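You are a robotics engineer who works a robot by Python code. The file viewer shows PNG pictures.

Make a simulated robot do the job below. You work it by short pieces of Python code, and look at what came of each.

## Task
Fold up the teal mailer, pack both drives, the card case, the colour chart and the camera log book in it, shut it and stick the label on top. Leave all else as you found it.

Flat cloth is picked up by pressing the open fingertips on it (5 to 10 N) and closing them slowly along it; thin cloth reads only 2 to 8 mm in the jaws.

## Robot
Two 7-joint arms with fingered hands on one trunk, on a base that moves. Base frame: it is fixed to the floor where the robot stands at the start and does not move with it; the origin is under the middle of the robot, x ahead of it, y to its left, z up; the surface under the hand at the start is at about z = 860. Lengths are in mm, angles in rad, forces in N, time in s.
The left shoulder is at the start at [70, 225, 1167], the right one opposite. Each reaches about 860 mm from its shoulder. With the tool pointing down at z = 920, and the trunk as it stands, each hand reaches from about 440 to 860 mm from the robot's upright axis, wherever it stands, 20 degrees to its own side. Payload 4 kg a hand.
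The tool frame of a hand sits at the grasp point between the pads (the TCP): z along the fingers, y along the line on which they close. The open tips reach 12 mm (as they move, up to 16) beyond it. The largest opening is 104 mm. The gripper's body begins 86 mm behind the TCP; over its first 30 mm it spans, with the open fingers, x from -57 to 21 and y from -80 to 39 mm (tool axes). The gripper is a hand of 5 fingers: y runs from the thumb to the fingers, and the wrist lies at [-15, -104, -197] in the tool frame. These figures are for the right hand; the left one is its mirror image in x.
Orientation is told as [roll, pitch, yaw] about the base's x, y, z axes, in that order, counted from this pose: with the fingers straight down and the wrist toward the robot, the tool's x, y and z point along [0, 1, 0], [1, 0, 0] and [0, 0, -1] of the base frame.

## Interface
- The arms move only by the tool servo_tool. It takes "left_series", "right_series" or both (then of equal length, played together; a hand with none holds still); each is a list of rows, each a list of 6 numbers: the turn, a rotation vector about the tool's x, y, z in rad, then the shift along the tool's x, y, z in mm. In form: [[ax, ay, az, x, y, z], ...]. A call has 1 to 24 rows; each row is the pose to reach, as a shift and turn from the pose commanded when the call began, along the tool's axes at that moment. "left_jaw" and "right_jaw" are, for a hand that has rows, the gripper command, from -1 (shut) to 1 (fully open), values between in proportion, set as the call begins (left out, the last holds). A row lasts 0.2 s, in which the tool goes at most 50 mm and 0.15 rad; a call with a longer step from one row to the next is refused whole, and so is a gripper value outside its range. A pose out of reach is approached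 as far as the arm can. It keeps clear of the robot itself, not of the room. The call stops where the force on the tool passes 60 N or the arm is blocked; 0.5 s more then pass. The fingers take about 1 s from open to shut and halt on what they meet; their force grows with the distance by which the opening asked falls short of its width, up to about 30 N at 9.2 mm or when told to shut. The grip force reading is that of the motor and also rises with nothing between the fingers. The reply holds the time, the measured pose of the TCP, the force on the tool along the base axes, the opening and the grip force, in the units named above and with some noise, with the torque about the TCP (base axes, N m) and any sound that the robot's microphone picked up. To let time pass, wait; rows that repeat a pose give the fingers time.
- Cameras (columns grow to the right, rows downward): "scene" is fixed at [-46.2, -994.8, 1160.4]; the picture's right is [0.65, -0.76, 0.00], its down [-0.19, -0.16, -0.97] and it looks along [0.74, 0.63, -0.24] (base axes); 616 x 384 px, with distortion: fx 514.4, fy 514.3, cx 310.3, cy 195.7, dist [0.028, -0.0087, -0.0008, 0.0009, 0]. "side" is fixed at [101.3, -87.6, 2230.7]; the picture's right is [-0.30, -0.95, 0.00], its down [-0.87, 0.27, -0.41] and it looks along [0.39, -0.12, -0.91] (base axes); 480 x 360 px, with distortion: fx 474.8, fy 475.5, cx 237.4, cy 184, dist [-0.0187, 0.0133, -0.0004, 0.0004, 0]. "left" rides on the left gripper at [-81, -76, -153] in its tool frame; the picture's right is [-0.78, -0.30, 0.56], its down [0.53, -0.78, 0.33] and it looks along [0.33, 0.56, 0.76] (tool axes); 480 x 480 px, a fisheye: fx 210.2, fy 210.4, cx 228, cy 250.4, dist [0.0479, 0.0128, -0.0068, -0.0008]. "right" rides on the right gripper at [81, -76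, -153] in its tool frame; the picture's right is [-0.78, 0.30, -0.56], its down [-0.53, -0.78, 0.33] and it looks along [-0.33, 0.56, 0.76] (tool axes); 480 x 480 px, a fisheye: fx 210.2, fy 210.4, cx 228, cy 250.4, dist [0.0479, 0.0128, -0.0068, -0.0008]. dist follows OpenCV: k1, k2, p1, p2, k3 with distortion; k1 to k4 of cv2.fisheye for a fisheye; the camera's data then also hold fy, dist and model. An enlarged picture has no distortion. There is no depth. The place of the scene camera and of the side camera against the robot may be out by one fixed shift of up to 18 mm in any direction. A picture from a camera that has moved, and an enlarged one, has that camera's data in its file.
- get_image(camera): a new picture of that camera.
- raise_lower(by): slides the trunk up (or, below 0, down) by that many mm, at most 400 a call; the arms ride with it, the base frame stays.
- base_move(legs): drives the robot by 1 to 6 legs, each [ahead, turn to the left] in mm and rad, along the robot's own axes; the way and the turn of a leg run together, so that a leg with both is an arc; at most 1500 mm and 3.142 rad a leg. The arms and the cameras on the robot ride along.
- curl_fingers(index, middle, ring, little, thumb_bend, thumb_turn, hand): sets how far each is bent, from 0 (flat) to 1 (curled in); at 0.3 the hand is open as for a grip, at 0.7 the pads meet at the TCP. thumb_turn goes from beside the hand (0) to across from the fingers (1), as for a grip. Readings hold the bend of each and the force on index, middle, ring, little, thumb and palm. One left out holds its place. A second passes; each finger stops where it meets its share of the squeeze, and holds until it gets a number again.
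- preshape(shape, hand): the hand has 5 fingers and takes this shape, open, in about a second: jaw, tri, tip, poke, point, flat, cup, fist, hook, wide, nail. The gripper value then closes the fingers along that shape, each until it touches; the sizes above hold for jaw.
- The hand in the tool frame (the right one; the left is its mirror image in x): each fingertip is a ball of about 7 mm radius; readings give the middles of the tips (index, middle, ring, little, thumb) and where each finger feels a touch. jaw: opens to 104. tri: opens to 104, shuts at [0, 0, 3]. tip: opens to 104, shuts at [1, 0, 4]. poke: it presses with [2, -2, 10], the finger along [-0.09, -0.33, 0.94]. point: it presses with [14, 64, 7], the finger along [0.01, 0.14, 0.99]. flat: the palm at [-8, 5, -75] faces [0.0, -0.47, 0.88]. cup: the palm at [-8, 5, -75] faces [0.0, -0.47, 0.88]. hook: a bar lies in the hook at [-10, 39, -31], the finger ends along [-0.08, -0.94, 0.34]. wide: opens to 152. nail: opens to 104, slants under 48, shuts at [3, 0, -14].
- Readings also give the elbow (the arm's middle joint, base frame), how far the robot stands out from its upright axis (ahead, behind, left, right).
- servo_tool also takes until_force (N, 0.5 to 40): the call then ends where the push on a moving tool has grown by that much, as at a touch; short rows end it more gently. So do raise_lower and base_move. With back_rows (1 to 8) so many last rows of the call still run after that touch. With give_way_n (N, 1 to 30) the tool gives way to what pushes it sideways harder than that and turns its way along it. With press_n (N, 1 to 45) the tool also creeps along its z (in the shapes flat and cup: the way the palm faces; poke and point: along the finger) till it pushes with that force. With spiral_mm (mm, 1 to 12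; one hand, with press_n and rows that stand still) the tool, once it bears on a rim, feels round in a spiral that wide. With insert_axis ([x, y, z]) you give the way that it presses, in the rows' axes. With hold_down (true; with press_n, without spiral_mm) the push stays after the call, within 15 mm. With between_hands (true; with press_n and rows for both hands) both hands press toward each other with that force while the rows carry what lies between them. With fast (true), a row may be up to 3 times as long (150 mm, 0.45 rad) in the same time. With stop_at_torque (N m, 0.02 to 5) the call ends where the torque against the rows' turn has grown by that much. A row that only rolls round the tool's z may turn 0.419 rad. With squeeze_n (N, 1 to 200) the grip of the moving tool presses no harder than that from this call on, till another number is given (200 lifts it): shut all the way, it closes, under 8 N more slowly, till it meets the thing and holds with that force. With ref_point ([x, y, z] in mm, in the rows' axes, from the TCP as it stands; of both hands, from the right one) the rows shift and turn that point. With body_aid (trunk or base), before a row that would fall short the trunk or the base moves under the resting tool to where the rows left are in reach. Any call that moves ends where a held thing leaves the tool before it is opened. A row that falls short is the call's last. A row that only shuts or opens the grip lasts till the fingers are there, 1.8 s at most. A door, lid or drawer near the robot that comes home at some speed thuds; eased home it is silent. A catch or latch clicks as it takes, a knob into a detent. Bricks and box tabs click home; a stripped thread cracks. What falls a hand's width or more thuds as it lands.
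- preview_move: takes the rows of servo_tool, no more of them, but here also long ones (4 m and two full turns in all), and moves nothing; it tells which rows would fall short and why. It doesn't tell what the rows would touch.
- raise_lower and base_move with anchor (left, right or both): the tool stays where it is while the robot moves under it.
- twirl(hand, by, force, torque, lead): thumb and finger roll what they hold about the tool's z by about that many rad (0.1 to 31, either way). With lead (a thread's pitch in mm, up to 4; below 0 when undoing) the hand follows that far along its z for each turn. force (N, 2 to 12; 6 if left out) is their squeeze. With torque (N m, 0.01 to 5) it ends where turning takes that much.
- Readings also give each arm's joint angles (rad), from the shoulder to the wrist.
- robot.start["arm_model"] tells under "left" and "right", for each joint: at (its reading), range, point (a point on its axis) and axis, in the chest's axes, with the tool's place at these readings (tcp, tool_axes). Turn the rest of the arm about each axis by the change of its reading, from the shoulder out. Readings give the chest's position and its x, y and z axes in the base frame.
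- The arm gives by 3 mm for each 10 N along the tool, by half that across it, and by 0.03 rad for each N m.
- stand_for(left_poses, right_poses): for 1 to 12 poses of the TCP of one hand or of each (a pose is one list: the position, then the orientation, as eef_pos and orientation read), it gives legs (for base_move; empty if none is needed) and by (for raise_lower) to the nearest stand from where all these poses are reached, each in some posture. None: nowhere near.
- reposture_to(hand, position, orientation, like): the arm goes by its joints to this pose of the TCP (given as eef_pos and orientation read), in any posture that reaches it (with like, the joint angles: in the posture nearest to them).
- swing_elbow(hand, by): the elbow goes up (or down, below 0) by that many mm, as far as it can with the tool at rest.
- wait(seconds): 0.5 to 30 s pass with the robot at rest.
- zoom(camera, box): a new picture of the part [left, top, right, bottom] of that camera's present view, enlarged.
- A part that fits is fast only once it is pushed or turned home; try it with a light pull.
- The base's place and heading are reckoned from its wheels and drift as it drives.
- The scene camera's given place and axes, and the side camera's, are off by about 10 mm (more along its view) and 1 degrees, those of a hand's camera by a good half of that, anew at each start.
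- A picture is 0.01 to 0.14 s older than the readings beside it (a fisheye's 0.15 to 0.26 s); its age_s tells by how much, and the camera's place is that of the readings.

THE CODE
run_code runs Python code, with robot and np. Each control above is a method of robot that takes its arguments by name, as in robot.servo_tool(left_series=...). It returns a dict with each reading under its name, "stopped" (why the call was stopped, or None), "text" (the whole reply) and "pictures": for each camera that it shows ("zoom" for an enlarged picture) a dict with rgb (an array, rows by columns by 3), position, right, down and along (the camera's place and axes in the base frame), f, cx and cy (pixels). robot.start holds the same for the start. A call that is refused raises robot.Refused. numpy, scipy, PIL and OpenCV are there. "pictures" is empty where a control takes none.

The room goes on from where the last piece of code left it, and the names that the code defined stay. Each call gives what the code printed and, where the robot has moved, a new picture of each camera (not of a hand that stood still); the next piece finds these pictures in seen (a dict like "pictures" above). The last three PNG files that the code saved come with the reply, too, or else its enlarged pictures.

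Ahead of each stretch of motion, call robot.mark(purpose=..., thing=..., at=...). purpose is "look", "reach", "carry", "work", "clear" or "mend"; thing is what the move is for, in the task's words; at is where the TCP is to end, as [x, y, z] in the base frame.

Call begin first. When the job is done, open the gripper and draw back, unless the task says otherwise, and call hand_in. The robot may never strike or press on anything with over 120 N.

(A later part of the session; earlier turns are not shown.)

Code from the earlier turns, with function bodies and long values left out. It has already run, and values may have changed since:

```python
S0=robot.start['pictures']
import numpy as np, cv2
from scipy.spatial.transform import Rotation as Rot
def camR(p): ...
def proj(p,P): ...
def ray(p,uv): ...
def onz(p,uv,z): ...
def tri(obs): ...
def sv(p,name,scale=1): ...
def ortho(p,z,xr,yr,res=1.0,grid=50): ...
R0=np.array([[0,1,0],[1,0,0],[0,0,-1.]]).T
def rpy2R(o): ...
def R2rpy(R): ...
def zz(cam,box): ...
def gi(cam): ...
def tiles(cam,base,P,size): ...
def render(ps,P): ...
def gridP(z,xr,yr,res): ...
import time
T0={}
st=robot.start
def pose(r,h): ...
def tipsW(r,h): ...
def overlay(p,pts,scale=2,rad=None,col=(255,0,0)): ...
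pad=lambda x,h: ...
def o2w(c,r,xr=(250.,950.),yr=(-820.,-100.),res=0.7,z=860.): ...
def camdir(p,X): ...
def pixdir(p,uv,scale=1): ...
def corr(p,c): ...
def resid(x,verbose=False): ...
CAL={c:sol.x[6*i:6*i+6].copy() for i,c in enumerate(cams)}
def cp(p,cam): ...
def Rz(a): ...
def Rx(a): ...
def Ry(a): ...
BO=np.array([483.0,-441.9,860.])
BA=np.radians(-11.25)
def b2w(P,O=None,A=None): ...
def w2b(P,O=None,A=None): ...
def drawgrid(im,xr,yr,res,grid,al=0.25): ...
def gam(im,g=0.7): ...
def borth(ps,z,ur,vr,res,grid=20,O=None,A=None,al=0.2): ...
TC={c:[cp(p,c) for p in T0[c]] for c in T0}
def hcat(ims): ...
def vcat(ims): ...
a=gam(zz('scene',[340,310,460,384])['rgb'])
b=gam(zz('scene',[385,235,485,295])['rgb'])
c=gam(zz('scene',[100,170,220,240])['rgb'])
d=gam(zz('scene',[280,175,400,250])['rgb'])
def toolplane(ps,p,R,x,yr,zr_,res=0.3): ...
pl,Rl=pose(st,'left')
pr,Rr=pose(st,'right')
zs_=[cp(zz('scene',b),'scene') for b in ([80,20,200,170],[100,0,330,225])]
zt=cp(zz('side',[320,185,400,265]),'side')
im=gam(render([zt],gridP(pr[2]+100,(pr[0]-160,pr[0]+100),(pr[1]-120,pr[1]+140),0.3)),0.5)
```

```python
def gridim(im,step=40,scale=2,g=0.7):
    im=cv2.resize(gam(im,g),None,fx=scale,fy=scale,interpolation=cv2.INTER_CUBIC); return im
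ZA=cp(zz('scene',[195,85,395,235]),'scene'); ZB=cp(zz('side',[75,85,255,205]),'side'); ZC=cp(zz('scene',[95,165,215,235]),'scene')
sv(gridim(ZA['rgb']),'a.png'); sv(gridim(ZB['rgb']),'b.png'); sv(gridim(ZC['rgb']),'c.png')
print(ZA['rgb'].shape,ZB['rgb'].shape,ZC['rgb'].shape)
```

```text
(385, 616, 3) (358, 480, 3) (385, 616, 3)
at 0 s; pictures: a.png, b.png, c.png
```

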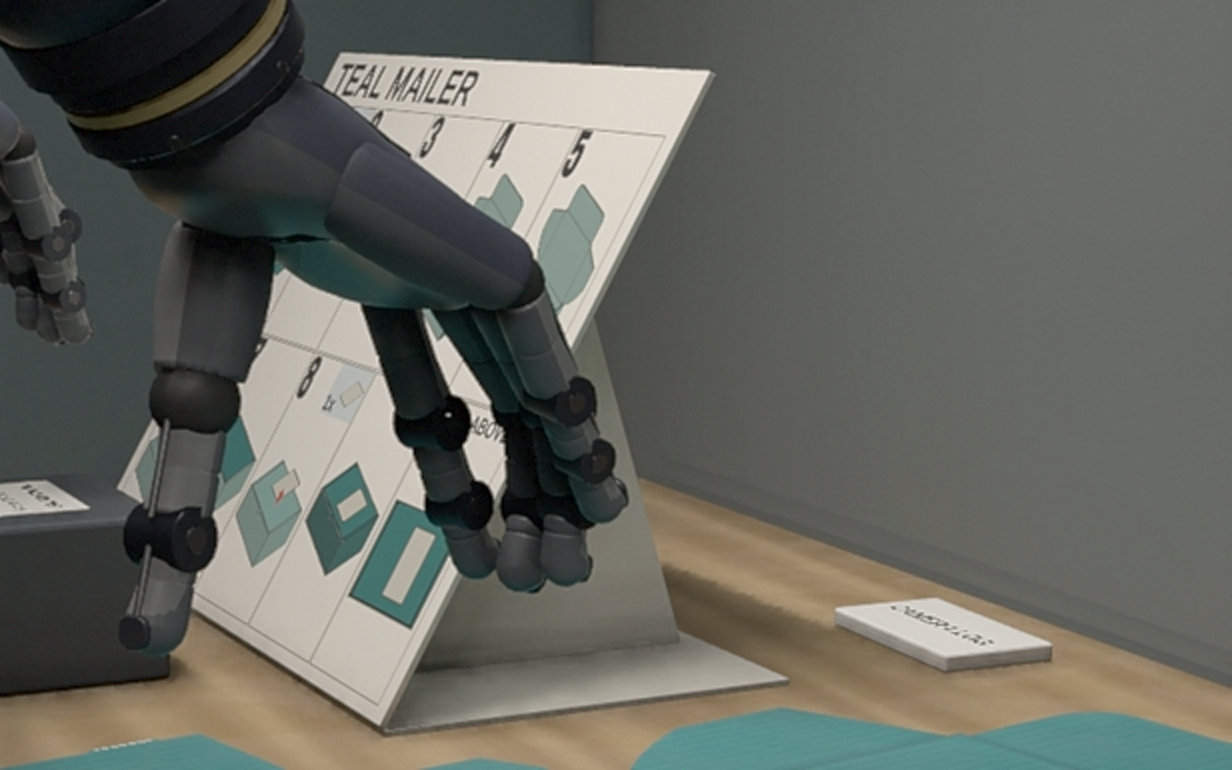

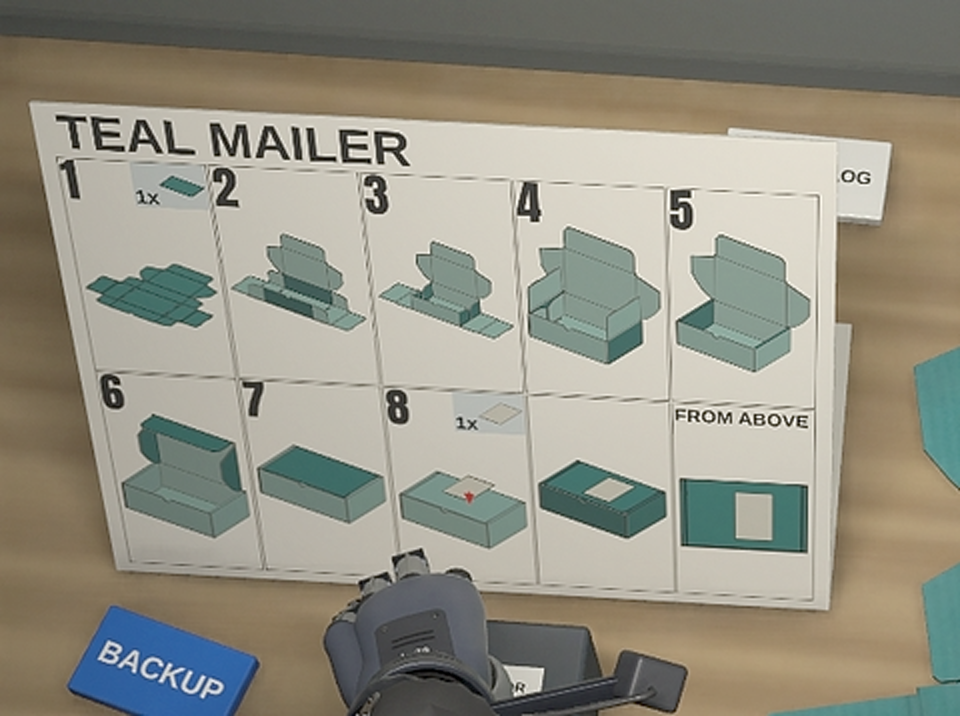

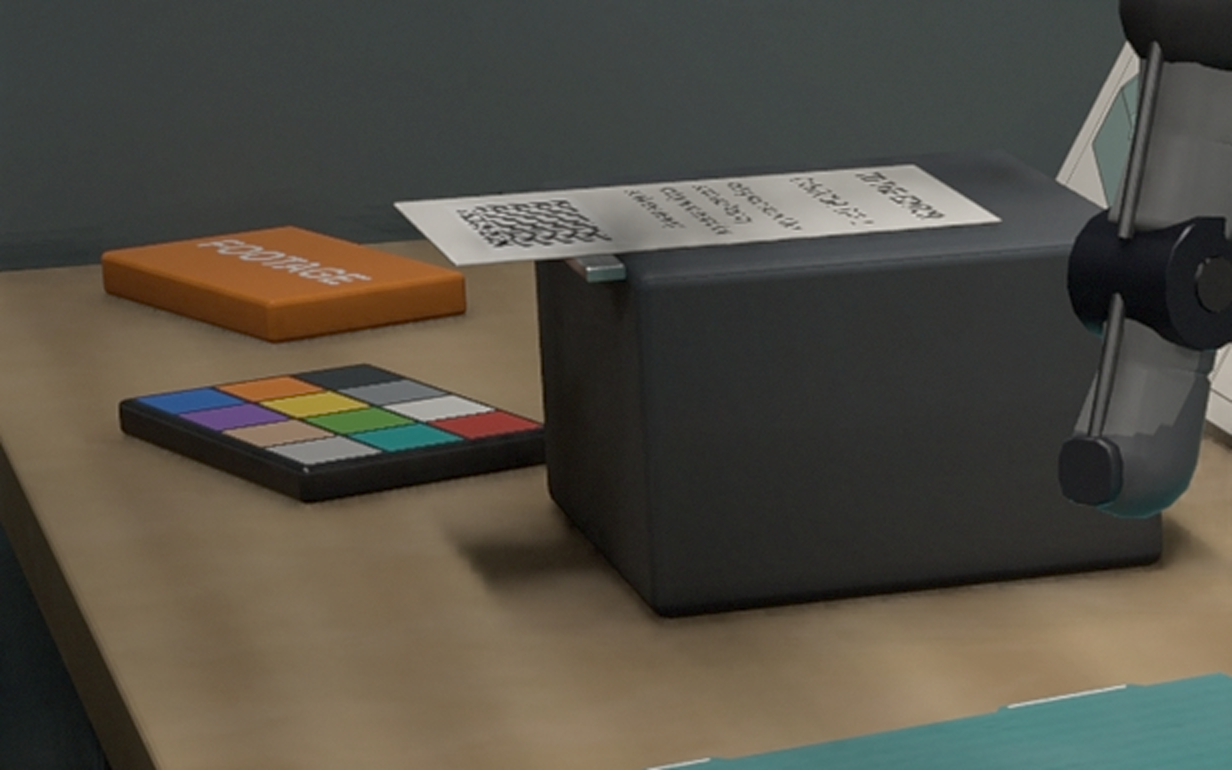

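```python
def px(uv,s=2): return (np.array(uv,float)+.5)/s-.5
for n,a,b in (('cardTR',(713,71),(836,142)),('cardTL',(342,53),(30,102)),('cardBR',(383,727),(829,609)),('cardBL',(118,488),(117,569)),('plate',(788,679),(851,324)),('logFR',(1052,645),(891,143)),('logNR',(946,657),(882,218)),('logFL',(934,598),(729,129))):
    X,e=tri([(ZA,px(a)),(ZB,px(b))]); print(n,X,e,'box',w2b(X))
print('logNL',onz(ZA,px((836,609)),869.))
for n,a in (('dispNR',(664,616)),('dispFR',(1162,563)),('dispNL',(549,497)),('chartNR',(307,501)),('chartNL',(121,430)),('footNR',(273,340)),('footNL',(104,292)),('footFR',(466,314))):
    X=onz(ZC,px(a),860.); print(n,X,w2b(X))
ZL=cp(zz('left',[180,220,330,380]),'left')
for n,a,b in (('labFR',(1000,219),(564,198)),('labFL',(916,166),(305,249)),('labNR',(456,265),(608,721)),('dispTopNR',(642,281),(697,553))):
    X,e=tri([(ZC,px(a)),(ZL,px(b))]); print(n,X,e,'box',w2b(X))
tbl=[b2w([-13,882,0]),b2w([390,-355,0]),b2w([-220,-200,0]),b2w([90,-298,0])]
print(tbl)

lib2=r'''
AM=robot.start['arm_model']
def _rot(a,t):
    K=np.array([[0,-a[2],a[1]],[a[2],0,-a[0]],[-a[1],a[0],0]]); return np.eye(3)+np.sin(t)*K+(1-np.cos(t))*K@K
ARM={h:dict(q0=np.array(m['at']),rng=np.array(m['range']),pt=np.array(m['point']),ax=np.array(m['axis'])/np.linalg.norm(m['axis'],axis=1)[:,None],tcp=np.array(m['tcp']),R=np.array(m['tool_axes']).T) for h,m in AM.items()}
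def fk(h,q):
    m=ARM[h]; R=np.eye(3); t=np.zeros(3); P=[];A=[]
    for i in range(7):
        P.append(R@m['pt'][i]+t); A.append(R@m['ax'][i])
        Ri=_rot(m['ax'][i],q[i]-m['q0'][i]); ti=m['pt'][i]-Ri@m['pt'][i]
        t=R@ti+t; R=R@Ri
    return R@m['tcp']+t,R@m['R'],np.array(P),np.array(A)
QP=np.array([0.3,0.6,-0.3,1.5,0,0,0.])
def ik(h,p,R,q,qp=None,n=60,wn=0.15):
    m=ARM[h]; q=np.array(q,float)
    for it in range(n):
        pc,Rc,P,A=fk(h,q); e=np.r_[(p-pc)/300,Rot.from_matrix(R@Rc.T).as_rotvec()]
        J=np.vstack([np.cross(A,pc-P).T/300,A.T]); Ji=J.T@np.linalg.inv(J@J.T+1e-4*np.eye(6))
        dq=Ji@e
        if qp is not None and it<n-10:
            W=np.array([1,1,1,.3,0,0,0.]); mid=m['rng'].mean(1); hw=(m['rng'][:,1]-m['rng'][:,0])/2
            g=W*(qp-q)-3*((q-mid)/hw)**7
            dq+=(np.eye(7)-Ji@J)@g*wn
        elif np.linalg.norm(e)<1e-4: break
        s=np.abs(dq).max(); dq*=min(1,0.3/max(s,1e-9)); q=np.clip(q+dq,m['rng'][:,0]+.02,m['rng'][:,1]-.02)
    pc,Rc,P,A=fk(h,q)
    return q,np.linalg.norm(p-pc)+300*np.linalg.norm(Rot.from_matrix(R@Rc.T).as_rotvec()),P
'''
open('lib2.py','w').write(lib2); exec(lib2)
for h in ('left','right'):
    p,R,P_,A_=fk(h,st[h+'_joint angles']); print(p+st['chest position'],st[h+'_eef_pos'],R.round(2),np.linalg.norm(P_[3]-P_[1]),np.linalg.norm(P_[5]-P_[3]))
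    p,R,P_,A_=fk(h,np.zeros(7)); print('zero',p,P_[3],P_[5],A_.round(1).tolist())
```

```text
cardTR [ 806.8 -271.  1126. ] [0.2, 0.2] box [284.3 230.8 266. ]
cardTL [ 956.3  120.5 1126.1] [0.8, 0.8] box [354.5 643.9 266.1]
cardBR [ 667.  -217.7  864.8] [0.2, 0.2] box [136.7 255.8   4.8]
cardBL [814.  164.2 892.9] [11.2, 11.2] box [206.4 659.   32.9]
plate [ 845.2 -285.8  863.2] [0.4, 0.4] box [324.8 223.7   3.2]
logFR [ 960.2 -347.9  868.1] [0.1, 0.1] box [449.7 185.3   8.1]
logNR [ 908.7 -325.6  868.3] [0.4, 0.4] box [394.8 197.1   8.3]
logFL [1000.7 -252.9  869.1] [0.1, 0.1] box [470.9 286.4   9.1]
logNL [ 948.7 -232.2  869. ]
dispNR [571.2 -35.9 860. ] [  7.3 415.4   0. ]
dispFR [670.  -76.9 860. ] [112.2 394.4   0. ]
dispNL [613.9  74.7 860. ] [ 27.6 532.2   0. ]
chartNR [574.6 111.6 860. ] [-18.1 560.8   0. ]
chartNL [582.6 210.1 860. ] [-29.5 658.9   0. ]
footNR [661.9 279.2 860. ] [ 34.8 742.2   0. ]
footNL [663.8 369.9 860. ] [ 19.  831.4   0. ]
footFR [714.  272.6 860. ] [ 87.2 745.8   0. ]
labFR [649.5 -51.9 936.5] [0.4, 0.4] box [ 87.2 415.   76.5]
labFL [678.2  18.2 935.9] [0.3, 0.3] box [101.7 489.3  75.9]
labNR [544.9  -8.8 935.4] [0.8, 0.8] box [-23.8 436.9  75.4]
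dispTopNR [567.1 -40.6 933.2] [0.0, 0.0] box [  4.2 410.   73.2]
[array([642.3, 425.7, 860. ]), array([ 796.2, -866.2,  860. ]), array([ 228.2, -595.1,  860. ]), array([ 513.1, -751.7,  860. ])]
[ 610.5  -14.3 1012.2] [610.2, -15.2, 1012.8] [[-0.  1. -0.]
 [ 1.  0.  0.]
 [ 0. -0. -1.]] 330.57820473198166 310.6230836076467
zero [  34.6  210.1 -860.3] [  89.9  225.2 -329.9] [  69.9  225.1 -639.9] [[0.0, -1.0, 0.0], [1.0, 0.0, 0.0], [-0.0, 0.0, 1.0], [0.0, -1.0, 0.0], [-0.0, 0.0, 1.0], [0.0, -1.0, 0.0], [-0.0, 0.0, 1.0]]
[ 419.3 -470.3 1001.2] [418.4, -470.4, 1002.4] [[ 0.  1.  0.]
 [ 1. -0. -0.]
 [-0.  0. -1.]] 330.6257080222151 310.6913091139069
zero [  34.5 -210.  -860.4] [  89.8 -224.9 -329.9] [  69.7 -225.  -640. ] [[0.0, -1.0, 0.0], [-1.0, -0.0, -0.0], [0.0, -0.0, -1.0], [0.0, -1.0, 0.0], [0.0, -0.0, -1.0], [0.0, -1.0, 0.0], [0.0, -0.0, -1.0]]
at 0 s; pictures: 155_zoom.png
```

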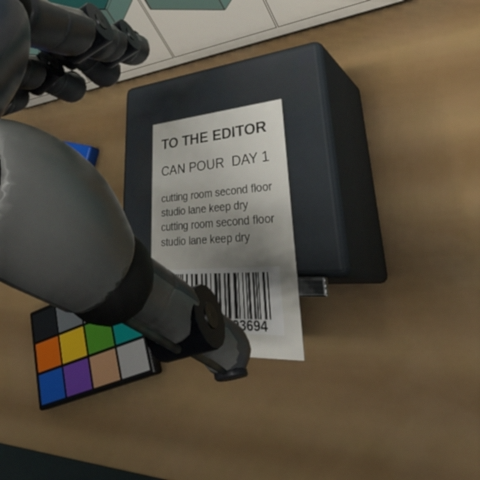

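```python
lib3=r'''
TH=2.8
def T4(R=np.eye(3),t=(0,0,0)):
    T=np.eye(4); T[:3,:3]=R; T[:3,3]=t; return T
def hinge(pt,ax,deg):
    R=Rot.from_rotvec(np.array(ax,float)*np.radians(deg)).as_matrix(); p=np.array([pt[0],pt[1],HZ]); return T4(R,p-R@p)
HZ=1.4
def mir(P): return [(a,-b) for a,b in P]
def miru(P): return [(-a,b) for a,b in P]
_ear=[(85,123.3),(85,196),(89,200.8),(147,200.8),(159.5,176),(163,123.3)]
_flap=[(167,115),(169,127),(174,139),(183,151),(197,164),(214,176),(234,188.5),(292,188.5),(317.5,115)]
_out=[(-83,126.5),(-83,209.5),(83,209.5),(83,126.5)]; _sp=[(-79,209.5),(-79,216.5),(79,216.5),(79,209.5)]; _in=[(-78.3,216.5),(-75.7,297.5),(75.7,297.5),(78.3,216.5)]
PAN={ # parent, hinge point, axis (positive = fold inward), outline
'base':(None,None,None,[(-81.5,-126.5),(-81.5,126.5),(81.5,126.5),(81.5,-126.5)]),
'F':('base',(-81.5,0),(0,1,0),[(-81.5,-123.3),(-165,-123.3),(-165,123.3),(-81.5,123.3)]),
'B':('base',(81.5,0),(0,-1,0),[(81.5,-123.3),(165,-123.3),(165,123.3),(81.5,123.3)]),
'eFL':('F',(0,123.3),(1,0,0),miru(_ear)),'eFR':('F',(0,-123.3),(-1,0,0),mir(miru(_ear))),
'eBL':('B',(0,123.3),(1,0,0),_ear),'eBR':('B',(0,-123.3),(-1,0,0),mir(_ear)),
'lid':('B',(165,0),(0,-1,0),[(165,-115),(324,-115),(324,115),(165,115)]),
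'tuck':('lid',(324,0),(0,-1,0),[(324,-110),(381,-110),(395,-104),(401,-90),(401,90),(395,104),(381,110),(324,110)]),
'fL':('lid',(0,115),(1,0,0),_flap),'fR':('lid',(0,-115),(-1,0,0),mir(_flap)),
'oL':('base',(0,126.5),(1,0,0),_out),'sL':('oL',(0,209.5),(1,0,0),_sp),'iL':('sL',(0,216.5),(1,0,0),_in),
'oR':('base',(0,-126.5),(-1,0,0),mir(_out)),'sR':('oR',(0,-209.5),(-1,0,0),mir(_sp)),'iR':('sR',(0,-216.5),(-1,0,0),mir(_in))}
def panT(ang):
    T={}
    for k,(par,pt,ax,ol) in PAN.items(): T[k]=np.eye(4) if par is None else T[par]@hinge(pt,ax,ang.get(k,0))
    return T
def ppt(ang,k,u,v,n=0.):
    "point of panel k (flat coords u,v; n = offset from mid-plane, + = inner side) in the box frame"
    return (panT(ang)[k]@np.array([u,v,HZ+n,1]))[:3]
def panpoly(ang,n=0.):
    T=panT(ang); return {k:(np.c_[np.array(PAN[k][3]),np.full(len(PAN[k][3]),HZ+n),np.ones(len(PAN[k][3]))]@T[k].T)[:,:3] for k in PAN}
def polydist(P,ol,T):
    L=(P-T[:3,3])@T[:3,:3]; ol=np.array(ol,float); a=ol; b=np.roll(ol,-1,0); d=b-a
    w=L[:,None,:2]-a[None]; t=np.clip((w*d).sum(-1)/(d*d).sum(-1),0,1); de=np.linalg.norm(w-t[...,None]*d,axis=-1).min(1)
    cr=d[None,:,0]*w[...,1]-d[None,:,1]*w[...,0]; ins=(cr>=0).all(1)|(cr<=0).all(1)
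    return np.hypot(np.where(ins,0,de),L[:,2]-HZ)-TH/2
MCP=np.array([[12,29,-76],[-9,32,-82],[-28,28,-80],[-46,22,-80],[5,-28,-93.]])
FLEN=np.array([85,91,87,73,101.])
TIPS={'jaw':np.array([[6,59,3],[-11,59,4],[-28,60,0],[-43,57,-19],[0,-60,2.]]),
      'shut':np.array([[6,7,4],[-11,7,4],[-27,8,0],[-42,10,-12],[0,-8,3.]]),
      'flat':np.array([[16,102,-34],[-9,106,-30],[-30,101,-34],[-50,84,-42],[42,10,-40.]])}
def jawtips(gap): s=np.clip(gap/104,0,1); return TIPS['shut']*(1-s)+TIPS['jaw']*s
def seg(a,b,r0,r1,step=6):
    a=np.array(a,float); b=np.array(b,float); n=max(2,int(np.linalg.norm(b-a)/step)+1); s=np.linspace(0,1,n)
    return np.c_[a+(b-a)*s[:,None],r0+(r1-r0)*s]
def handS(h,tips):
    "spheres of a hand in its tool frame; tips given as for the right hand"
    S={}
    for i,n in enumerate(['index','middle','ring','little','thumb']):
        a,b=MCP[i],np.array(tips[i],float); d=np.linalg.norm(b-a); bul=np.sqrt(max(FLEN[i]**2-d*d,0))/2*0.85
        e=(b-a)/d; o=np.cross(e,[1,0,0]); o/=np.linalg.norm(o)
        if i==4: o=-o
        k=(a+b)/2+o*bul
        S[n]=np.vstack([seg(a,k,16 if i==4 else 10,12 if i==4 else 9),seg(k,b,11 if i==4 else 9,7.5)[:-2]]); S[n+'_tip']=seg(k,b,9,7)[-2:]
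    S['palm']=np.vstack([seg((x*.6-6,-45,-116),(x,y,-85),15,12,9) for x,y in ((9,20),(-8,24),(-26,20),(-43,14))])
    W=np.array([-15,-104,-197.]); ax=np.array([0,.6,.8])
    S['wrist']=seg(W,W+ax*66,38,36,15)
    S['cam']=np.vstack([[[86,-84,-165,21]],seg((86,-84,-165),(10,-80,-165),7,7)])
    if h=='left':
        for k in S: S[k]=S[k]*np.array([-1,1,1,1])
    return S
def handW(h,tips,p,R,elbow=None):
    S={k:np.c_[s[:,:3]@R.T+p,s[:,3]] for k,s in handS(h,tips).items()}
    if elbow is not None: S['fore']=seg(S['wrist'][0,:3],elbow,38,48,25)
    return S
def clear(S,ang,thr=12,extra=None):
    "S: spheres in the box frame"
    T=panT(ang); out=[]
    for n,s in S.items():
        for k in PAN:
            d=(polydist(s[:,:3],PAN[k][3],T[k])-s[:,3]).min()
            if d<thr: out.append((round(float(d),1),n,k))
        for k,e in (extra or {}).items():
            d=(np.linalg.norm(s[:,None,:3]-e[None,:,:3],axis=-1)-s[:,None,3]-e[None,:,3]).min()
            if d<thr: out.append((round(float(d),1),n,'x:'+k))
    return sorted(out)
def draw(ang,Ss,views=('top','front','right'),lim=340,sc=0.62,c0=(0,0,130)):
    V={'top':np.array([[0,-1,0],[-1,0,0],[0,0,-1.]]),'front':np.array([[0,-1,0],[0,0,-1],[1,0,0.]]),'right':np.array([[1,0,0],[0,0,-1],[0,1,0.]]),'left':np.array([[-1,0,0],[0,0,-1],[0,-1,0.]])}
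    ims=[]
    for v in views:
        M=V[v]; n=int(2*lim*sc); im=np.full((n,n,3),255,np.uint8); f=lambda X:(((np.atleast_2d(X)-c0)@M.T)[:,:2]*sc+n/2).round().astype(np.int32)
        for k,Pn in panpoly(ang).items(): cv2.fillPoly(im,[f(Pn)],(200,235,235))
        for j,S in enumerate(Ss):
            for k,s in S.items():
                col=[(230,120,120),(120,120,230),(160,160,160)][min(j,2)]
                if 'thumb' in k: col=tuple(int(c*.6) for c in col)
                for q,r in zip(f(s[:,:3]),s[:,3]): cv2.circle(im,tuple(map(int,q)),max(1,int(r*sc)),col,1)
        for k,Pn in panpoly(ang).items(): cv2.polylines(im,[f(Pn)],True,(0,110,110),1)
        ims.append(im)
    return np.hstack(ims)
def TR(yaw=0,tilt=0,roll=0):
    "tool axes: yaw about z (deg); tilt>0 points the fingers forward (wrist back and down); roll>0 swings the wrist to the hand's right"
    return Rz(np.radians(yaw))@Rx(np.radians(roll))@Ry(np.radians(-tilt))@R0
'''
open('lib3.py','w').write(lib3); exec(lib3)
print(TR(0,20,0)[:,2],TR(0,0,20)@np.array([0,0,-100.]))
B1=b2w([-65,0,0]); print(B1)
def armchk(h,pb,Rb,stance,O,A,dz=0,q=None):
    x,y,hd=stance; pw=b2w(pb,O,A); Rw=Rz(A)@Rb
    pc=Rz(hd).T@(pw-np.array([x,y,1166.3+dz])); Rc=Rz(hd).T@Rw
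    best=None
    for q0 in ([q] if q is not None else [np.r_[QP[:4],a,b,c] for a in (-1.5,0,1.5) for b in (-.9,.9) for c in (-1.5,1.5)]):
        qq,e,Pj=ik(h,pc,Rc,q0,QP,n=40); s=e+5*np.abs(qq[4:]/[2.86,2,3]).max()
        if best is None or s<best[0]: best=(s,qq,e,Pj)
    return best[1],best[2],best[3]
tests=[('left',np.array([5,55,14.]),TR(-90)),
 ('right',np.array([-150,-20,-8.])-TR(35,-10)@TIPS['flat'][1],TR(35,-10)),
 ('right',np.array([245,-165,20.]),TR(80,20)),
 ('right',np.array([290,-140,20.]),TR(15,-25)),
 ('right',np.array([0,-290,-8.])-TR(90,-10)@TIPS['flat'][1],TR(90,-10)),
 ('right',np.array([0,-123,30.]),TR(90,0)),
 ('left',np.array([-60,285,-8.])-TR(-60,-10)@(TIPS['flat'][1]*[-1,1,1]),TR(-60,-10))]
for stance in ((-70,-340,np.radians(-8)),(-50,-380,np.radians(-2)),(-20,-380,np.radians(0))):
    print(stance)
    for h,pb,Rb in tests:
        q,e,Pj=armchk(h,pb,Rb,stance,B1,BA); print(h,np.array2string(q,precision=2),round(e,1),'elbow',Pj[3],'wrist',Pj[5])
```

```text
[ 0.3  0.  -0.9] [  0.  -34.2  94. ]
[ 419.2 -429.2  860. ]
(-70, -340, np.float64(-0.13962634015954636))
left [ 1.46  0.58 -1.71  1.6   1.92 -0.87 -0.79] 0.0 elbow [354.6 389.6 -34.1] wrist [525.9 137.8 -95. ]
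right [-0.07  0.37 -0.75  2.49  0.09 -1.9   0.34] 103.4 elbow [  62.4 -330.9 -312.9] wrist [ 223.2 -117.7 -154.2]
right [ 1.35  0.23 -1.24  0.05 -0.84  1.43  1.43] 33.0 elbow [ 388.7 -282.4  -65.5] wrist [ 682.7 -356.8 -132.9]
right [ 1.45 -0.05 -0.    0.05  0.03 -1.3  -0.17] 64.4 elbow [ 399.6 -209.9  -18.6] wrist [ 707.5 -196.   -57.9]
right [-0.99  2.19  0.23  1.49 -0.39  0.85  1.28] 0.0 elbow [ 242.6 -491.5   91.5] wrist [ 476.4 -488.  -113. ]
right [ 0.7   0.61 -0.56  1.77  1.39 -1.57 -0.77] 0.0 elbow [ 260.3 -404.9 -201.4] wrist [ 499.  -248.2  -79.1]
left [ 0.02  1.32 -0.21  1.97  1.58 -1.13 -0.74] 0.0 elbow [ 91.1 544.2 -84.1] wrist [ 378.3  429.5 -113. ]
(-50, -380, np.float64(-0.03490658503988659))
left [ 1.23  0.55 -1.39  1.63  1.72 -1.1  -0.78] 0.0 elbow [345.8 381.1 -93.7] wrist [516.  121.3 -95. ]
right [-0.15  0.33 -0.92  2.49 -0.16 -1.94  0.43] 127.5 elbow [  35.8 -317.3 -315.5] wrist [ 183.   -88.4 -165.5]
right [ 1.05  0.48 -0.56  0.69 -1.46  1.36  1.76] 0.0 elbow [ 336.3 -366.6 -134.8] wrist [ 645.6 -396.3 -136.6]
right [ 1.42  0.02 -0.2   0.12  0.21 -1.32 -0.1 ] 18.2 elbow [ 398.9 -228.7  -31.2] wrist [ 708.1 -232.7  -62.1]
right [-0.7   1.87  0.13  1.74 -0.82  0.85  1.61] 0.0 elbow [ 149.4 -539.4   63.4] wrist [ 401.4 -495.9 -113. ]
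right [ 0.57  0.7  -0.49  1.96  1.36 -1.52 -0.62] 0.0 elbow [ 223.7 -430.4 -208.1] wrist [ 449.  -259.7  -79.1]
left [-0.77  2.03  0.14  1.91 -0.83  0.55  1.96] 0.0 elbow [186.3 520.5  92.4] wrist [ 399.6  426.9 -113.1]
(-20, -380, np.float64(0.0))
left [ 1.4   0.55 -1.64  1.72  1.83 -0.92 -0.75] 0.0 elbow [357.2 380.5 -50.4] wrist [490.  103.3 -95. ]
right [-0.35  0.35 -0.95  2.49  2.79  1.86 -2.76] 175.1 elbow [ -28.1 -322.4 -300.2] wrist [ 139.   -86.5 -186.6]
right [ 0.88  0.62 -0.51  0.99 -1.43  1.32  1.89] 0.0 elbow [ 291.8 -409.2 -161.3] wrist [ 601.3 -418.6 -136.6]
right [ 1.19  0.19 -0.44  0.64  0.48 -1.55  0.03] 0.0 elbow [ 378.7 -279.6 -104.1] wrist [ 686.1 -258.9  -63.4]
right [ 0.18  1.69 -0.64  1.85 -1.06  0.96  1.72] 0.0 elbow [  81.  -554.    28.8] wrist [ 353.8 -509.6 -113. ]
right [ 0.45  0.8  -0.42  2.1   1.38 -1.48 -0.56] 0.0 elbow [ 189.6 -455.2 -204.6] wrist [ 409.6 -275.3  -79.1]
left [ 0.07  1.21 -0.19  1.99  1.53 -1.29 -0.83] 0.0 elbow [  97.7  532.  -119.8] wrist [ 384.4  412.7 -113. ]
at 0 s; pictures: none, as the robot has not moved
```

```python
lib4=r'''
LAST={'r':robot.start}; LOG=[]
def upd(r,quiet=False,hands=('left','right')):
    LAST['r']=r; LOG.append({k:v for k,v in r.items() if k!='pictures'})
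    if not quiet: rep(r,hands)
    return r
def rep(r,hands=('left','right')):
    print('t=%.1f stopped=%s'%(r['time_s'],r['stopped']))
    for h in hands:
        if h+'_eef_pos' not in r: continue
        p,R=pose(r,h); F=np.array(r[h+'_wrist_force'])@Rz(BA)
        print(' ',h,'box',w2b(p),'F(box)',F,'gap',r[h+'_finger_gap'],'ff',r[h+'_finger forces'],'q',np.array2string(np.array(r[h+'_joint angles']),precision=2))
    known=('time_s','left_','right_','trunk travel','robot x','stands out','chest ')
    for l in r['text'].split('\n'):
        if l.strip() and not l.startswith(known): print('  >',l)
def cur(h): return pose(LAST['r'],h)
def curb(h): p,R=cur(h); return w2b(p),Rz(BA).T@R
def tipsB(h,r=None): return w2b(tipsW(r or LAST['r'],h))
def tipsT(h): 
    t=np.array(LAST['r'][h+'_fingertips'],float); return t*[-1,1,1] if h=='left' else t
def toW(pb,Rb): return b2w(pb),Rz(BA)@Rb
def rows_of(p0,R0_,poses): return [list(map(float,np.r_[Rot.from_matrix(R0_.T@R).as_rotvec(),R0_.T@(p-p0)])) for p,R in poses]
def slerp(Ra,Rb,s): return Ra@Rot.from_rotvec(Rot.from_matrix(Ra.T@Rb).as_rotvec()*s).as_matrix()
def dens(start,way,step=40,astep=0.13,ref=None):
    "poses from start through the waypoints; ref = tool point that goes in straight lines"
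    out=[]; pa,Ra=start; ref=np.zeros(3) if ref is None else np.array(ref,float)
    for w in way:
        pb,Rb=w[0],w[1]; s_=w[2] if len(w)>2 else step
        ang=np.linalg.norm(Rot.from_matrix(Ra.T@Rb).as_rotvec()); qa,qb=pa+Ra@ref,pb+Rb@ref
        n=max(1,int(np.ceil(max((np.linalg.norm(qb-qa)+(ang*np.linalg.norm(ref)*0.6))/s_,np.linalg.norm(pb-pa)/47,ang/astep)-1e-6)))
        for i in range(1,n+1):
            R=slerp(Ra,Rb,i/n); out.append((qa+(qb-qa)*i/n-R@ref,R))
        pa,Ra=pb,Rb
    return out
CMD={}
def cmdW(h):
    "the commanded pose: tracked where known, else the measured one less the arm's give"
    if h in CMD: return CMD[h]
    p,R=cur(h); F=np.array(LAST['r'][h+'_wrist_force']); Ft=R.T@F
    if np.linalg.norm(F)<1.5: return p,R
    return p-R@(Ft*[.15,.15,.3]),R
def cmdb(h): p,R=cmdW(h); return w2b(p),Rz(BA).T@R
def play(L=None,Rr=None,quiet=False,jaw=None,**kw):
    "L, Rr: lists of poses in the box frame"
    seqs={h:[toW(*x) for x in s] for h,s in (('left',L),('right',Rr)) if s}
    n=max(len(s) for s in seqs.values())
    for h in seqs: seqs[h]=seqs[h]+[seqs[h][-1]]*(n-len(seqs[h]))
    nch=int(np.ceil(n/24)); sz=int(np.ceil(n/nch))
    for i in range(0,n,sz):
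        a=dict(kw)
        for h,s in seqs.items():
            a[h+'_series']=rows_of(*cmdW(h),s[i:i+sz])
            if jaw and h in jaw and i==0: a[h+'_jaw']=jaw[h]
        r=robot.servo_tool(**a); upd(r,True)
        for h,s in seqs.items():
            tgt=s[min(i+sz,n)-1]; p,R=cur(h); F=np.linalg.norm(r[h+'_wrist_force'])
            ok=r['stopped'] is None and 'press_n' not in kw and 'give_way_n' not in kw and np.linalg.norm(p-tgt[0])<2.5+0.35*F
            if ok: CMD[h]=tgt
            else: CMD.pop(h,None)
        if r['stopped']: break
    if not quiet: rep(r)
    return r
def go(h,way,step=40,astep=0.13,ref=None,jaw=None,**kw):
    ps=dens(cmdb(h),way,step,astep,ref)
    return play(ps if h=='left' else None,ps if h=='right' else None,jaw=None if jaw is None else {h:jaw},**kw)
def prev(h,poses):
    ps=[toW(*x) for x in poses]
    if len(ps)>24: ps=[ps[int(round(i))] for i in np.linspace(0,len(ps)-1,24)]
    r=robot.preview_move(**{h+'_series':rows_of(*cmdW(h),ps)}); return r['text']
def mark(purpose,thing,pb=None,h='right'):
    at=b2w(pb) if pb is not None else cur(h)[0]
    robot.mark(purpose=purpose,thing=thing,at=[float(round(x,1)) for x in at])
def stance(): return LAST['r']['robot x, y, heading']
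def simarm(h,poses,stn=None,dz=None,q=None,qp=QP):
    x,y,hd=stn or stance(); cz=LAST['r']['chest position'][2] if dz is None else 1166.3+dz
    q=np.array(LAST['r'][h+'_joint angles']) if q is None else q; out=[]; c=np.array([x,y,cz])
    for pb,Rb in poses:
        pw,Rw=toW(pb,Rb); q,e,Pj=ik(h,Rz(hd).T@(pw-c),Rz(hd).T@Rw,q,qp,n=16,wn=0.05); out.append((q,e,w2b(Rz(hd)@Pj[3]+c)))
    return out
def curS(h): return handW(h,tipsT(h),*curb(h),elbow=w2b(LAST['r'][h+'_elbow']))
'''
open('lib4.py','w').write(lib4); exec(lib4)
mark('reach','front wall of the teal mailer',np.array([-260,-60,90.]))
r=upd(robot.curl_fingers(index=0.0,middle=1.0,ring=1.0,little=1.0,thumb_bend=0.6,thumb_turn=0.3,hand='right'))
print(r['text'])
a=gam(zz('scene',[170,60,330,220])['rgb'],0.55); b=gam(zz('right',[180,130,400,350])['rgb'],0.55)
sv(hcat([a,b]),'a.png',1.4)
```

```text
t=1.3 stopped=None
  left box [ 41.4 443.3 152.8] F(box) [-0.7  0.5 -0.5] gap 103.7 ff [0.0, 0.1, 0.1, 0.0, 0.1, 0.0] q [ 1.14  0.04 -0.83  1.51  0.4  -1.81  0.85]
  right box [-57.9 -40.6 142.4] F(box) [-0.6  0.2 -0.6] gap 89.9 ff [0.0, 0.1, 0.0, 0.1, 0.0, 0.0] q [-0.13  2.56 -0.65  2.08  0.72  0.18  1.59]
time_s: 1.3
left_eef_pos: [610.1, -15.2, 1012.8]
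left_orientation: [0.0, 0.001, 0.002]
left_wrist_force: [-0.6, 0.6, -0.5]
left_mean force: [-0.29, 0.18, -0.1]
left_wrist_torque: [-0.03, 0.03, -0.01]
left_finger_gap: 103.7
left_finger_force: 0.2
left_shape: jaw
left_bend: [0.3, 0.3, 0.3, 0.3, 0.3, 0.97]
left_finger forces: [0.0, 0.1, 0.1, 0.0, 0.1, 0.0]
left_fingertips: [[-5.1, 57.6, 3.5], [10.9, 58.7, 3.6], [27.7, 60.6, -0.3], [43.7, 56.3, -19.1], [-0.4, -58.6, 1.7]]
left_joint angles: [1.138, 0.045, -0.829, 1.515, 0.396, -1.815, 0.855]
left_elbow: [376.9, 223.4, 1041.8]
right_eef_pos: [418.3, -470.4, 1002.4]
right_orientation: [-0.001, -0.001, -0.001]
right_wrist_force: [-0.6, 0.3, -0.6]
right_mean force: [0.07, -0.3, -0.1]
right_wrist_torque: [0.01, 0.02, -0.01]
right_finger_gap: 89.9
right_finger_force: 0.1
right_shape: fingers
right_bend: [0.15, 0.75, 0.74, 0.72, 0.6, 0.74]
right_finger forces: [0.0, 0.1, 0.0, 0.1, 0.0, 0.0]
right_fingertips: [[10.2, 78.0, -7.1], [-9.8, 2.6, -8.1], [-26.3, 0.9, -7.8], [-40.6, 5.9, -12.3], [40.9, -22.8, -2.1]]
right_joint angles: [-0.131, 2.56, -0.654, 2.08, 0.716, 0.176, 1.593]
right_elbow: [119.1, -416.0, 1430.6]
trunk travel left (down, up): [-662.0, 278.0]
robot x, y, heading: [1.7, 0.6, -0.001]
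stands out: [687.0, 270.0, 308.0, 533.0]
chest position: [0.3, 0.4, 1166.3]
chest axes: [[1.0, 0.0, -0.0002], [0.0, 1.0, 0.0002], [0.0002, -0.0002, 1.0]]
at 1 s; pictures: scene, right, side, a.png
```

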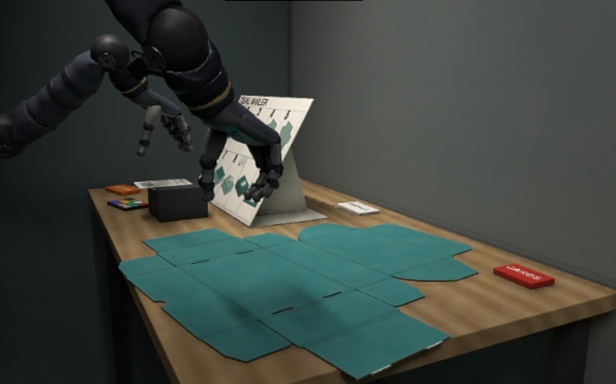

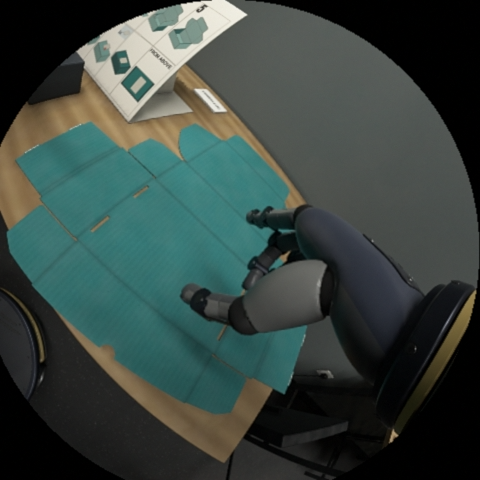

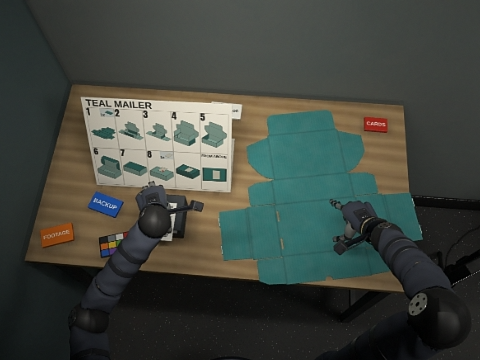

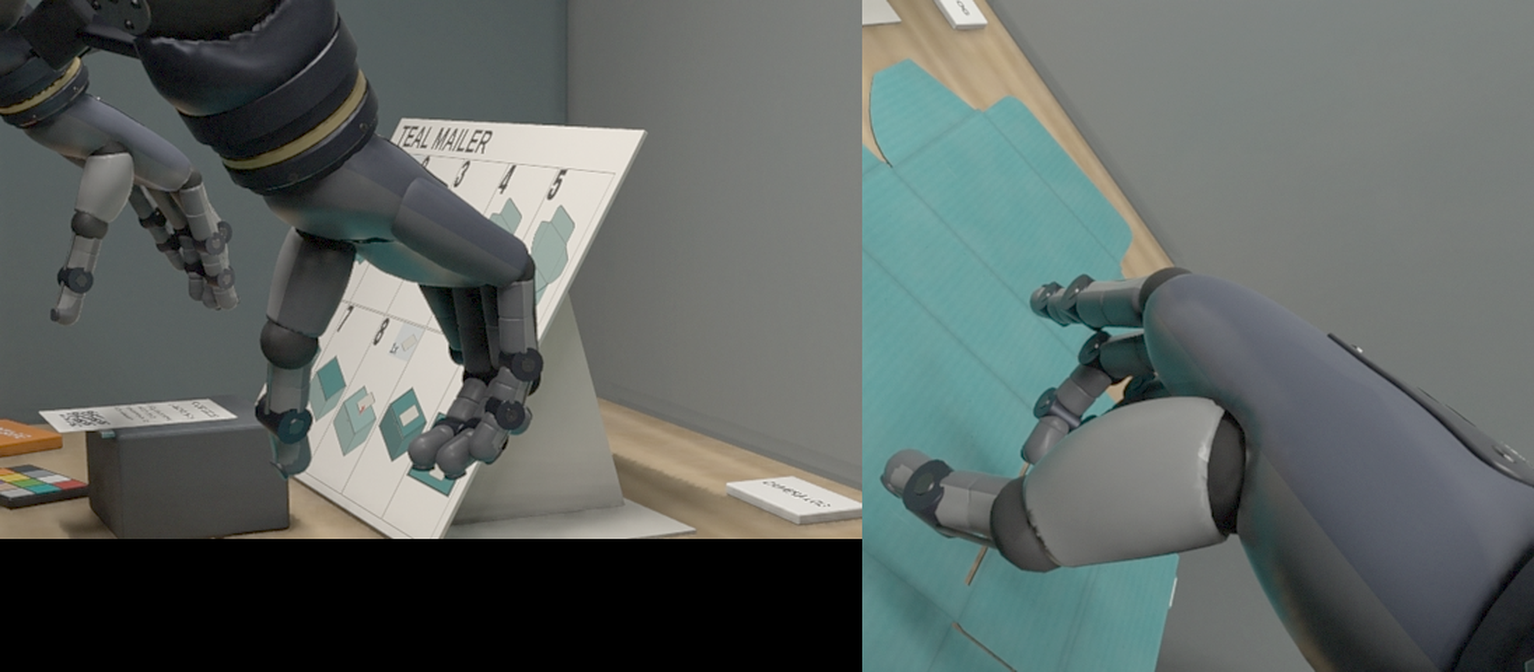

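```python
BO0,BA0=BO.copy(),BA
BO=B1.copy()
tipI=np.array([14,100,-28.])
def wallarc(k,angs,u,v,R,tip,base={},side=-1,rad=7):
    return [(ppt({**base,k:a},k,u,v,side*(TH/2+rad))-R@tip,R) for a in angs]
for stn,dz in (((-130,-375,np.radians(-3)),0),((-130,-375,np.radians(-3)),80),((-180,-375,np.radians(-3)),0),((-180,-375,np.radians(-3)),60)):
    print(stn,dz)
    R=TR(22,-15); ps=[(np.array([-205,-45,60.])-R@tipI,R),(np.array([-180,-35,-14.])-R@tipI,R)]+wallarc('F',[0,45,90,120],-150,-25,R,tipI)
    q=np.array([0,1.2,-.5,2.2,.8,-1.3,-.3])
    for i in range(3): o=simarm('right',ps[:1],stn,dz,q); q=o[0][0]
    for q,e,el in simarm('right',ps,stn,dz,q): print('  ',np.array2string(q,precision=2),round(e,1),el)
    q,e,Pj=armchk('left',np.array([70,55,14.]),TR(-90),stn,BO,BA,dz); print('  L',np.array2string(q,precision=2),round(e,1))
BO=BO0.copy()
```

```text
(-130, -375, np.float64(-0.05235987755982989)) 0
   [ 1.15  0.53 -1.42  2.49  0.96 -1.97  1.75] 128.6 [-159.6 -376.7  188. ]
   [ 0.92  0.6  -1.52  2.49  0.6  -1.82  1.52] 35.8 [-199.3 -401.9  135.7]
   [ 0.87  0.58 -1.36  2.47  0.64 -1.83  1.39] 0.0 [-205.2 -398.5  124.9]
   [ 0.97  0.55 -1.22  2.49  0.84 -1.93  1.39] 0.0 [-184.6 -386.4  146.5]
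   [ 1.04  0.58 -1.12  2.38  0.95 -1.89  1.27] 0.0 [-175.3 -393.5  169.1]
   [ 1.02  0.59 -1.09  2.27  0.93 -1.83  1.15] 0.0 [-179.1 -397.8  165.8]
  L [ 1.15  0.11 -0.84  0.8   1.41 -1.48 -1.23] 0.0
(-130, -375, np.float64(-0.05235987755982989)) 80
   [ 0.34  0.5  -1.12  2.49  0.24 -1.99  1.08] 53.4 [-320.4 -393.   108.9]
   [ 0.24  0.56 -1.12  2.39  0.15 -1.75  1.  ] 0.0 [-347.9 -413.1  107.5]
   [ 0.27  0.5  -1.03  2.33  0.2  -1.76  0.93] 0.0 [-338.3 -395.6  102.5]
   [ 0.38  0.45 -0.96  2.4   0.32 -1.92  0.92] 0.0 [-308.2 -377.2  107.9]
   [ 0.52  0.45 -0.89  2.32  0.48 -1.93  0.9 ] 0.0 [-269.8 -373.1  129.1]
   [ 0.57  0.47 -0.87  2.21  0.53 -1.85  0.86] 0.0 [-256.5 -377.5  140.8]
  L [ 1.07  0.03 -0.75  0.6   1.29 -1.4  -1.41] 0.0
(-180, -375, np.float64(-0.05235987755982989)) 0
   [ 1.06  0.57 -1.26  2.49  0.93 -1.94  1.51] 45.2 [-221.6 -398.9  170.7]
   [ 0.85  0.61 -1.33  2.42  0.64 -1.78  1.32] 0.0 [-258.8 -415.5  124.2]
   [ 0.82  0.57 -1.21  2.33  0.66 -1.79  1.21] 0.0 [-259.8 -404.8  115.2]
   [ 0.92  0.53 -1.1   2.34  0.82 -1.89  1.21] 0.0 [-238.7 -392.8  136. ]
   [ 1.    0.54 -1.04  2.21  0.91 -1.87  1.1 ] 0.0 [-225.5 -392.3  157.7]
   [ 1.    0.53 -1.01  2.1   0.89 -1.81  0.99] 0.0 [-225.6 -391.3  156.6]
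  L [ 1.4  -0.16 -0.09  0.05  0.7  -1.46 -1.63] 15.9
(-180, -375, np.float64(-0.05235987755982989)) 60
   [ 0.63  0.54 -1.14  2.49  0.54 -1.97  1.21] 14.6 [-296.8 -404.   136.4]
   [ 0.5   0.57 -1.17  2.32  0.37 -1.73  1.08] 0.0 [-331.1 -417.8  117.9]
   [ 0.5   0.52 -1.07  2.24  0.4  -1.74  0.99] 0.0 [-326.1 -401.3  112.5]
   [ 0.6   0.48 -0.99  2.28  0.52 -1.87  0.98] 0.0 [-300.5 -387.1  124.7]
   [ 0.71  0.47 -0.92  2.18  0.64 -1.86  0.92] 0.0 [-273.9 -381.9  146.5]
   [ 0.74  0.47 -0.9   2.07  0.65 -1.79  0.84] 0.0 [-267.3 -380.3  152.6]
  L [ 1.31 -0.16  0.09  0.05  0.52 -1.39 -1.68] 27.7
at 1 s; pictures: none, as the robot has not moved
```

```python
BO=B1.copy()
tipsP=np.array([tipI,[-9,-8,-50],[-26,-8,-50],[-41,-3,-52],[55,-10,-15.]])
def margin(h,q): 
    rg=ARM[h]['rng']; return np.minimum(q-rg[:,0],rg[:,1]-q).min()
res=[]
t=time.time()
for dz in (0,70):
  stn=(-165,-375,np.radians(-3))
  for yaw in (10,25,40):
    for tilt in (-15,0):
      for roll in (0,20):
        for v in (-80,-25,40):
            R=TR(yaw,tilt,roll); ps=[(np.array([-178,v-8,-14.])-R@tipI,R)]+wallarc('F',[0,45,90,120],-150,v,R,tipI)
            q=np.array([0.5,.8,-1,2.2,.6,-1.5,.8])
            for i in range(2): q=simarm('right',ps[:1],stn,dz,q)[0][0]
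            o=simarm('right',ps,stn,dz,q); m=min(margin('right',q) for q,e,el in o); e=max(e for q,e,el in o)
            cl=min([c[0] for a,(p,R_) in zip([0,45,90,120],ps[1:]) for c in clear(handW('right',tipsP,p,R_),{'F':a},30) if c[1] not in('index_tip','index')]+[30])
            res.append((round(m,2),round(e),cl,dz,yaw,tilt,roll,v))
res.sort(reverse=True)
for x in res[:25]: print(x)
print(time.time()-t)
BO=BO0.copy()
```

```text
(np.float64(0.38), 0, -9.6, 70, 40, -15, 20, 40)
(np.float64(0.32), 0, -8.2, 70, 40, 0, 20, 40)
(np.float64(0.31), 0, -9.6, 70, 40, -15, 20, -25)
(np.float64(0.3), 0, 5.4, 70, 25, -15, 20, 40)
(np.float64(0.29), 0, -5.1, 70, 40, -15, 20, -80)
(np.float64(0.27), 0, 25.9, 70, 10, -15, 20, 40)
(np.float64(0.26), 0, 30, 70, 10, 0, 20, 40)
(np.float64(0.26), 0, 17.1, 70, 25, 0, 0, 40)
(np.float64(0.25), 0, 13.1, 70, 25, 0, 20, 40)
(np.float64(0.25), 0, 1.7, 70, 40, 0, 0, 40)
(np.float64(0.25), 0, -8.2, 70, 40, 0, 20, -25)
(np.float64(0.25), 0, -9.6, 0, 40, -15, 20, 40)
(np.float64(0.24), 0, -5.3, 70, 40, 0, 20, -80)
(np.float64(0.21), 0, 5.4, 70, 25, -15, 20, -25)
(np.float64(0.2), 0, 12.0, 70, 40, -15, 0, 40)
(np.float64(0.2), 0, 12.0, 70, 40, -15, 0, -25)
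(np.float64(0.19), 0, 30, 70, 10, 0, 0, 40)
(np.float64(0.18), 0, 30, 70, 10, 0, 0, -25)
(np.float64(0.18), 0, 9.8, 70, 25, -15, 20, -80)
(np.float64(0.18), 0, -9.6, 0, 40, -15, 20, -25)
(np.float64(0.17), 0, 5.4, 0, 25, -15, 20, 40)
(np.float64(0.17), 0, -8.2, 0, 40, 0, 20, 40)
(np.float64(0.16), 0, 13.1, 70, 25, 0, 20, -25)
(np.float64(0.16), 0, -5.1, 0, 40, -15, 20, -80)
(np.float64(0.15), 0, 25.9, 70, 10, -15, 20, -25)
7.879528760910034
at 1 s; pictures: none, as the robot has not moved
```

```python
BO=B1.copy()
stn=(-165,-375,np.radians(-3))
RF=TR(12,-5,15); pready=np.array([-135,15,80.])-RF@tipI
q=np.array([0.9,.7,-1,2.2,.8,-1.5,.8])
for i in range(4): q,e,el=simarm('right',[(pready,RF)],stn,0,q)[0]
print(q.round(2).tolist(),e,el)
pw,Rw=toW(pready,RF)
prel=Rz(stn[2]).T@(pw-np.array([stn[0],stn[1],0])); Rrel=Rz(stn[2]).T@Rw
print(prel,R2rpy(Rrel).round(3).tolist())
BO=BO0.copy()
x,y,hd=stance()
robot.mark(purpose='reach',thing='front wall of the teal mailer',at=[float(v) for v in pw])
try:
    r=upd(robot.reposture_to(hand='right',position=[float(v) for v in prel+[x,y,0]],orientation=[float(v) for v in R2rpy(Rrel)],like=[float(v) for v in q]))
    print(r['right_eef_pos'],r['right_elbow'],r['right_fingertips'],r['right_bend'],r['stands out'],r['chest position'])
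except robot.Refused as e: print('refused',e)
```

```text
[0.75, 0.41, -1.07, 2.45, 0.49, -1.88, 1.43] 0.011071046262583477 [-250.2 -355.4   85.7]
[353.6  -4.6 917.9] [0.263, 0.084, 0.088]
t=6.0 stopped=None
  left box [ 41.6 443.5 153. ] F(box) [ 0.6 -0.8  0.7] gap 103.7 ff [0.0, 0.0, 0.1, 0.0, 0.0, 0.1] q [ 1.14  0.04 -0.83  1.51  0.4  -1.81  0.85]
  right box [-212.   403.3   57.7] F(box) [-0.5  0.6 -0.7] gap 113.7 ff [0.0, 0.0, 0.1, 0.0, 0.0, 0.0] q [ 0.8   0.43 -1.12  2.44  0.52 -1.85  1.48]
[353.8, -5.0, 917.7] [297.7, -345.7, 961.0] [[11.6, 96.5, -25.0], [-10.2, -6.5, -58.1], [-24.0, -9.7, -63.8], [-36.5, -9.7, -66.9], [81.1, -12.6, -31.9]] [0.0, 1.0, 1.0, 1.0, 0.37, 0.33] [687.0, 270.0, 308.0, 422.0] [0.3, 0.5, 1166.6]
at 6 s; pictures: scene, right, side
```

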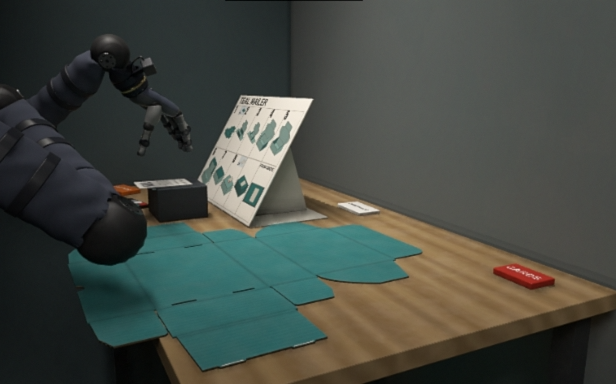

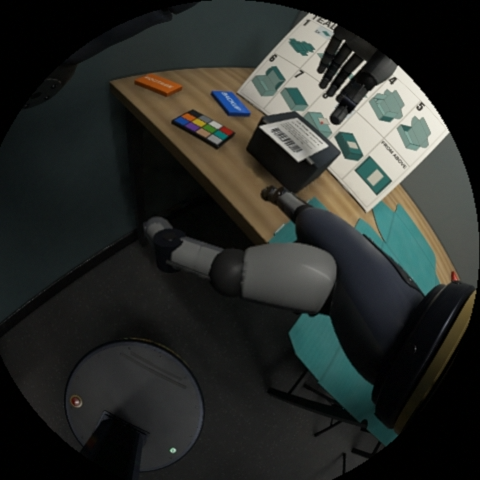

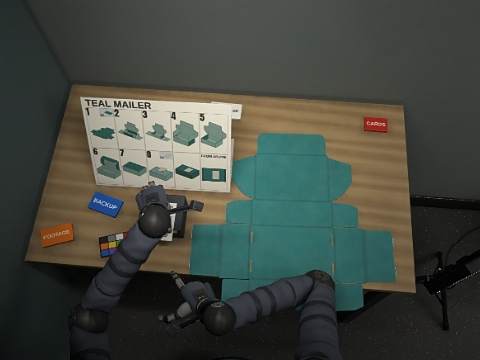

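```python
def fbox(base,P,pad=8,minsz=40):
    uv=proj(base,np.reshape(P,(-1,3))); uv=uv[uv[:,0]>-1000]; H,W=base['rgb'].shape[:2]
    l,t=uv.min(0)-pad; r,b=uv.max(0)+pad; c=np.array([l+r,t+b])/2; s=np.maximum([r-l,b-t],minsz)/2
    return [max(0,c[0]-s[0]),max(0,c[1]-s[1]),min(W,c[0]+s[0]),min(H,c[1]+s[1])]
def shot(cam,Pw,pad=8,minsz=40):
    base=cp(gi(cam) if cam in('left','right') else S0[cam],cam); return cp(zz(cam,fbox(base,Pw,pad,minsz)),cam)
Pc=gridP(860.,(150.,900.),(-780.,-30.),15.)
TS=[cp(p,'side') for p in tiles('side',S0['side'],Pc,110)]
sv(borth(TS,3.,(-330,480),(-330,480),0.7,50),'a.png')
s1=gi('side'); d=np.abs(s1['rgb'].astype(int)-S0['side']['rgb']).max(-1).astype(np.uint8)
s2=gi('scene'); d2=np.abs(s2['rgb'].astype(int)-S0['scene']['rgb']).max(-1).astype(np.uint8)
sv(hcat([np.dstack([np.clip(d*3.,0,255).astype(np.uint8)]*3),np.dstack([np.clip(d2*3.,0,255).astype(np.uint8)]*3)]),'b.png',1.3)
sv(gam(zz('scene',[190,170,400,300])['rgb']),'c.png',1.7)
print(r['text'][-400:])
```

```text
, -63.8], [-36.5, -9.7, -66.9], [81.1, -12.6, -31.9]]
right_joint angles: [0.798, 0.429, -1.117, 2.445, 0.522, -1.854, 1.48]
right_elbow: [297.7, -345.7, 961.0]
trunk travel left (down, up): [-662.0, 278.0]
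robot x, y, heading: [1.7, 0.6, -0.001]
stands out: [687.0, 270.0, 308.0, 422.0]
chest position: [0.3, 0.5, 1166.6]
chest axes: [[1.0, 0.0, -0.0002], [0.0, 1.0, 0.0001], [0.0002, -0.0001, 1.0]]
at 6 s; pictures: a.png, b.png, c.png
```

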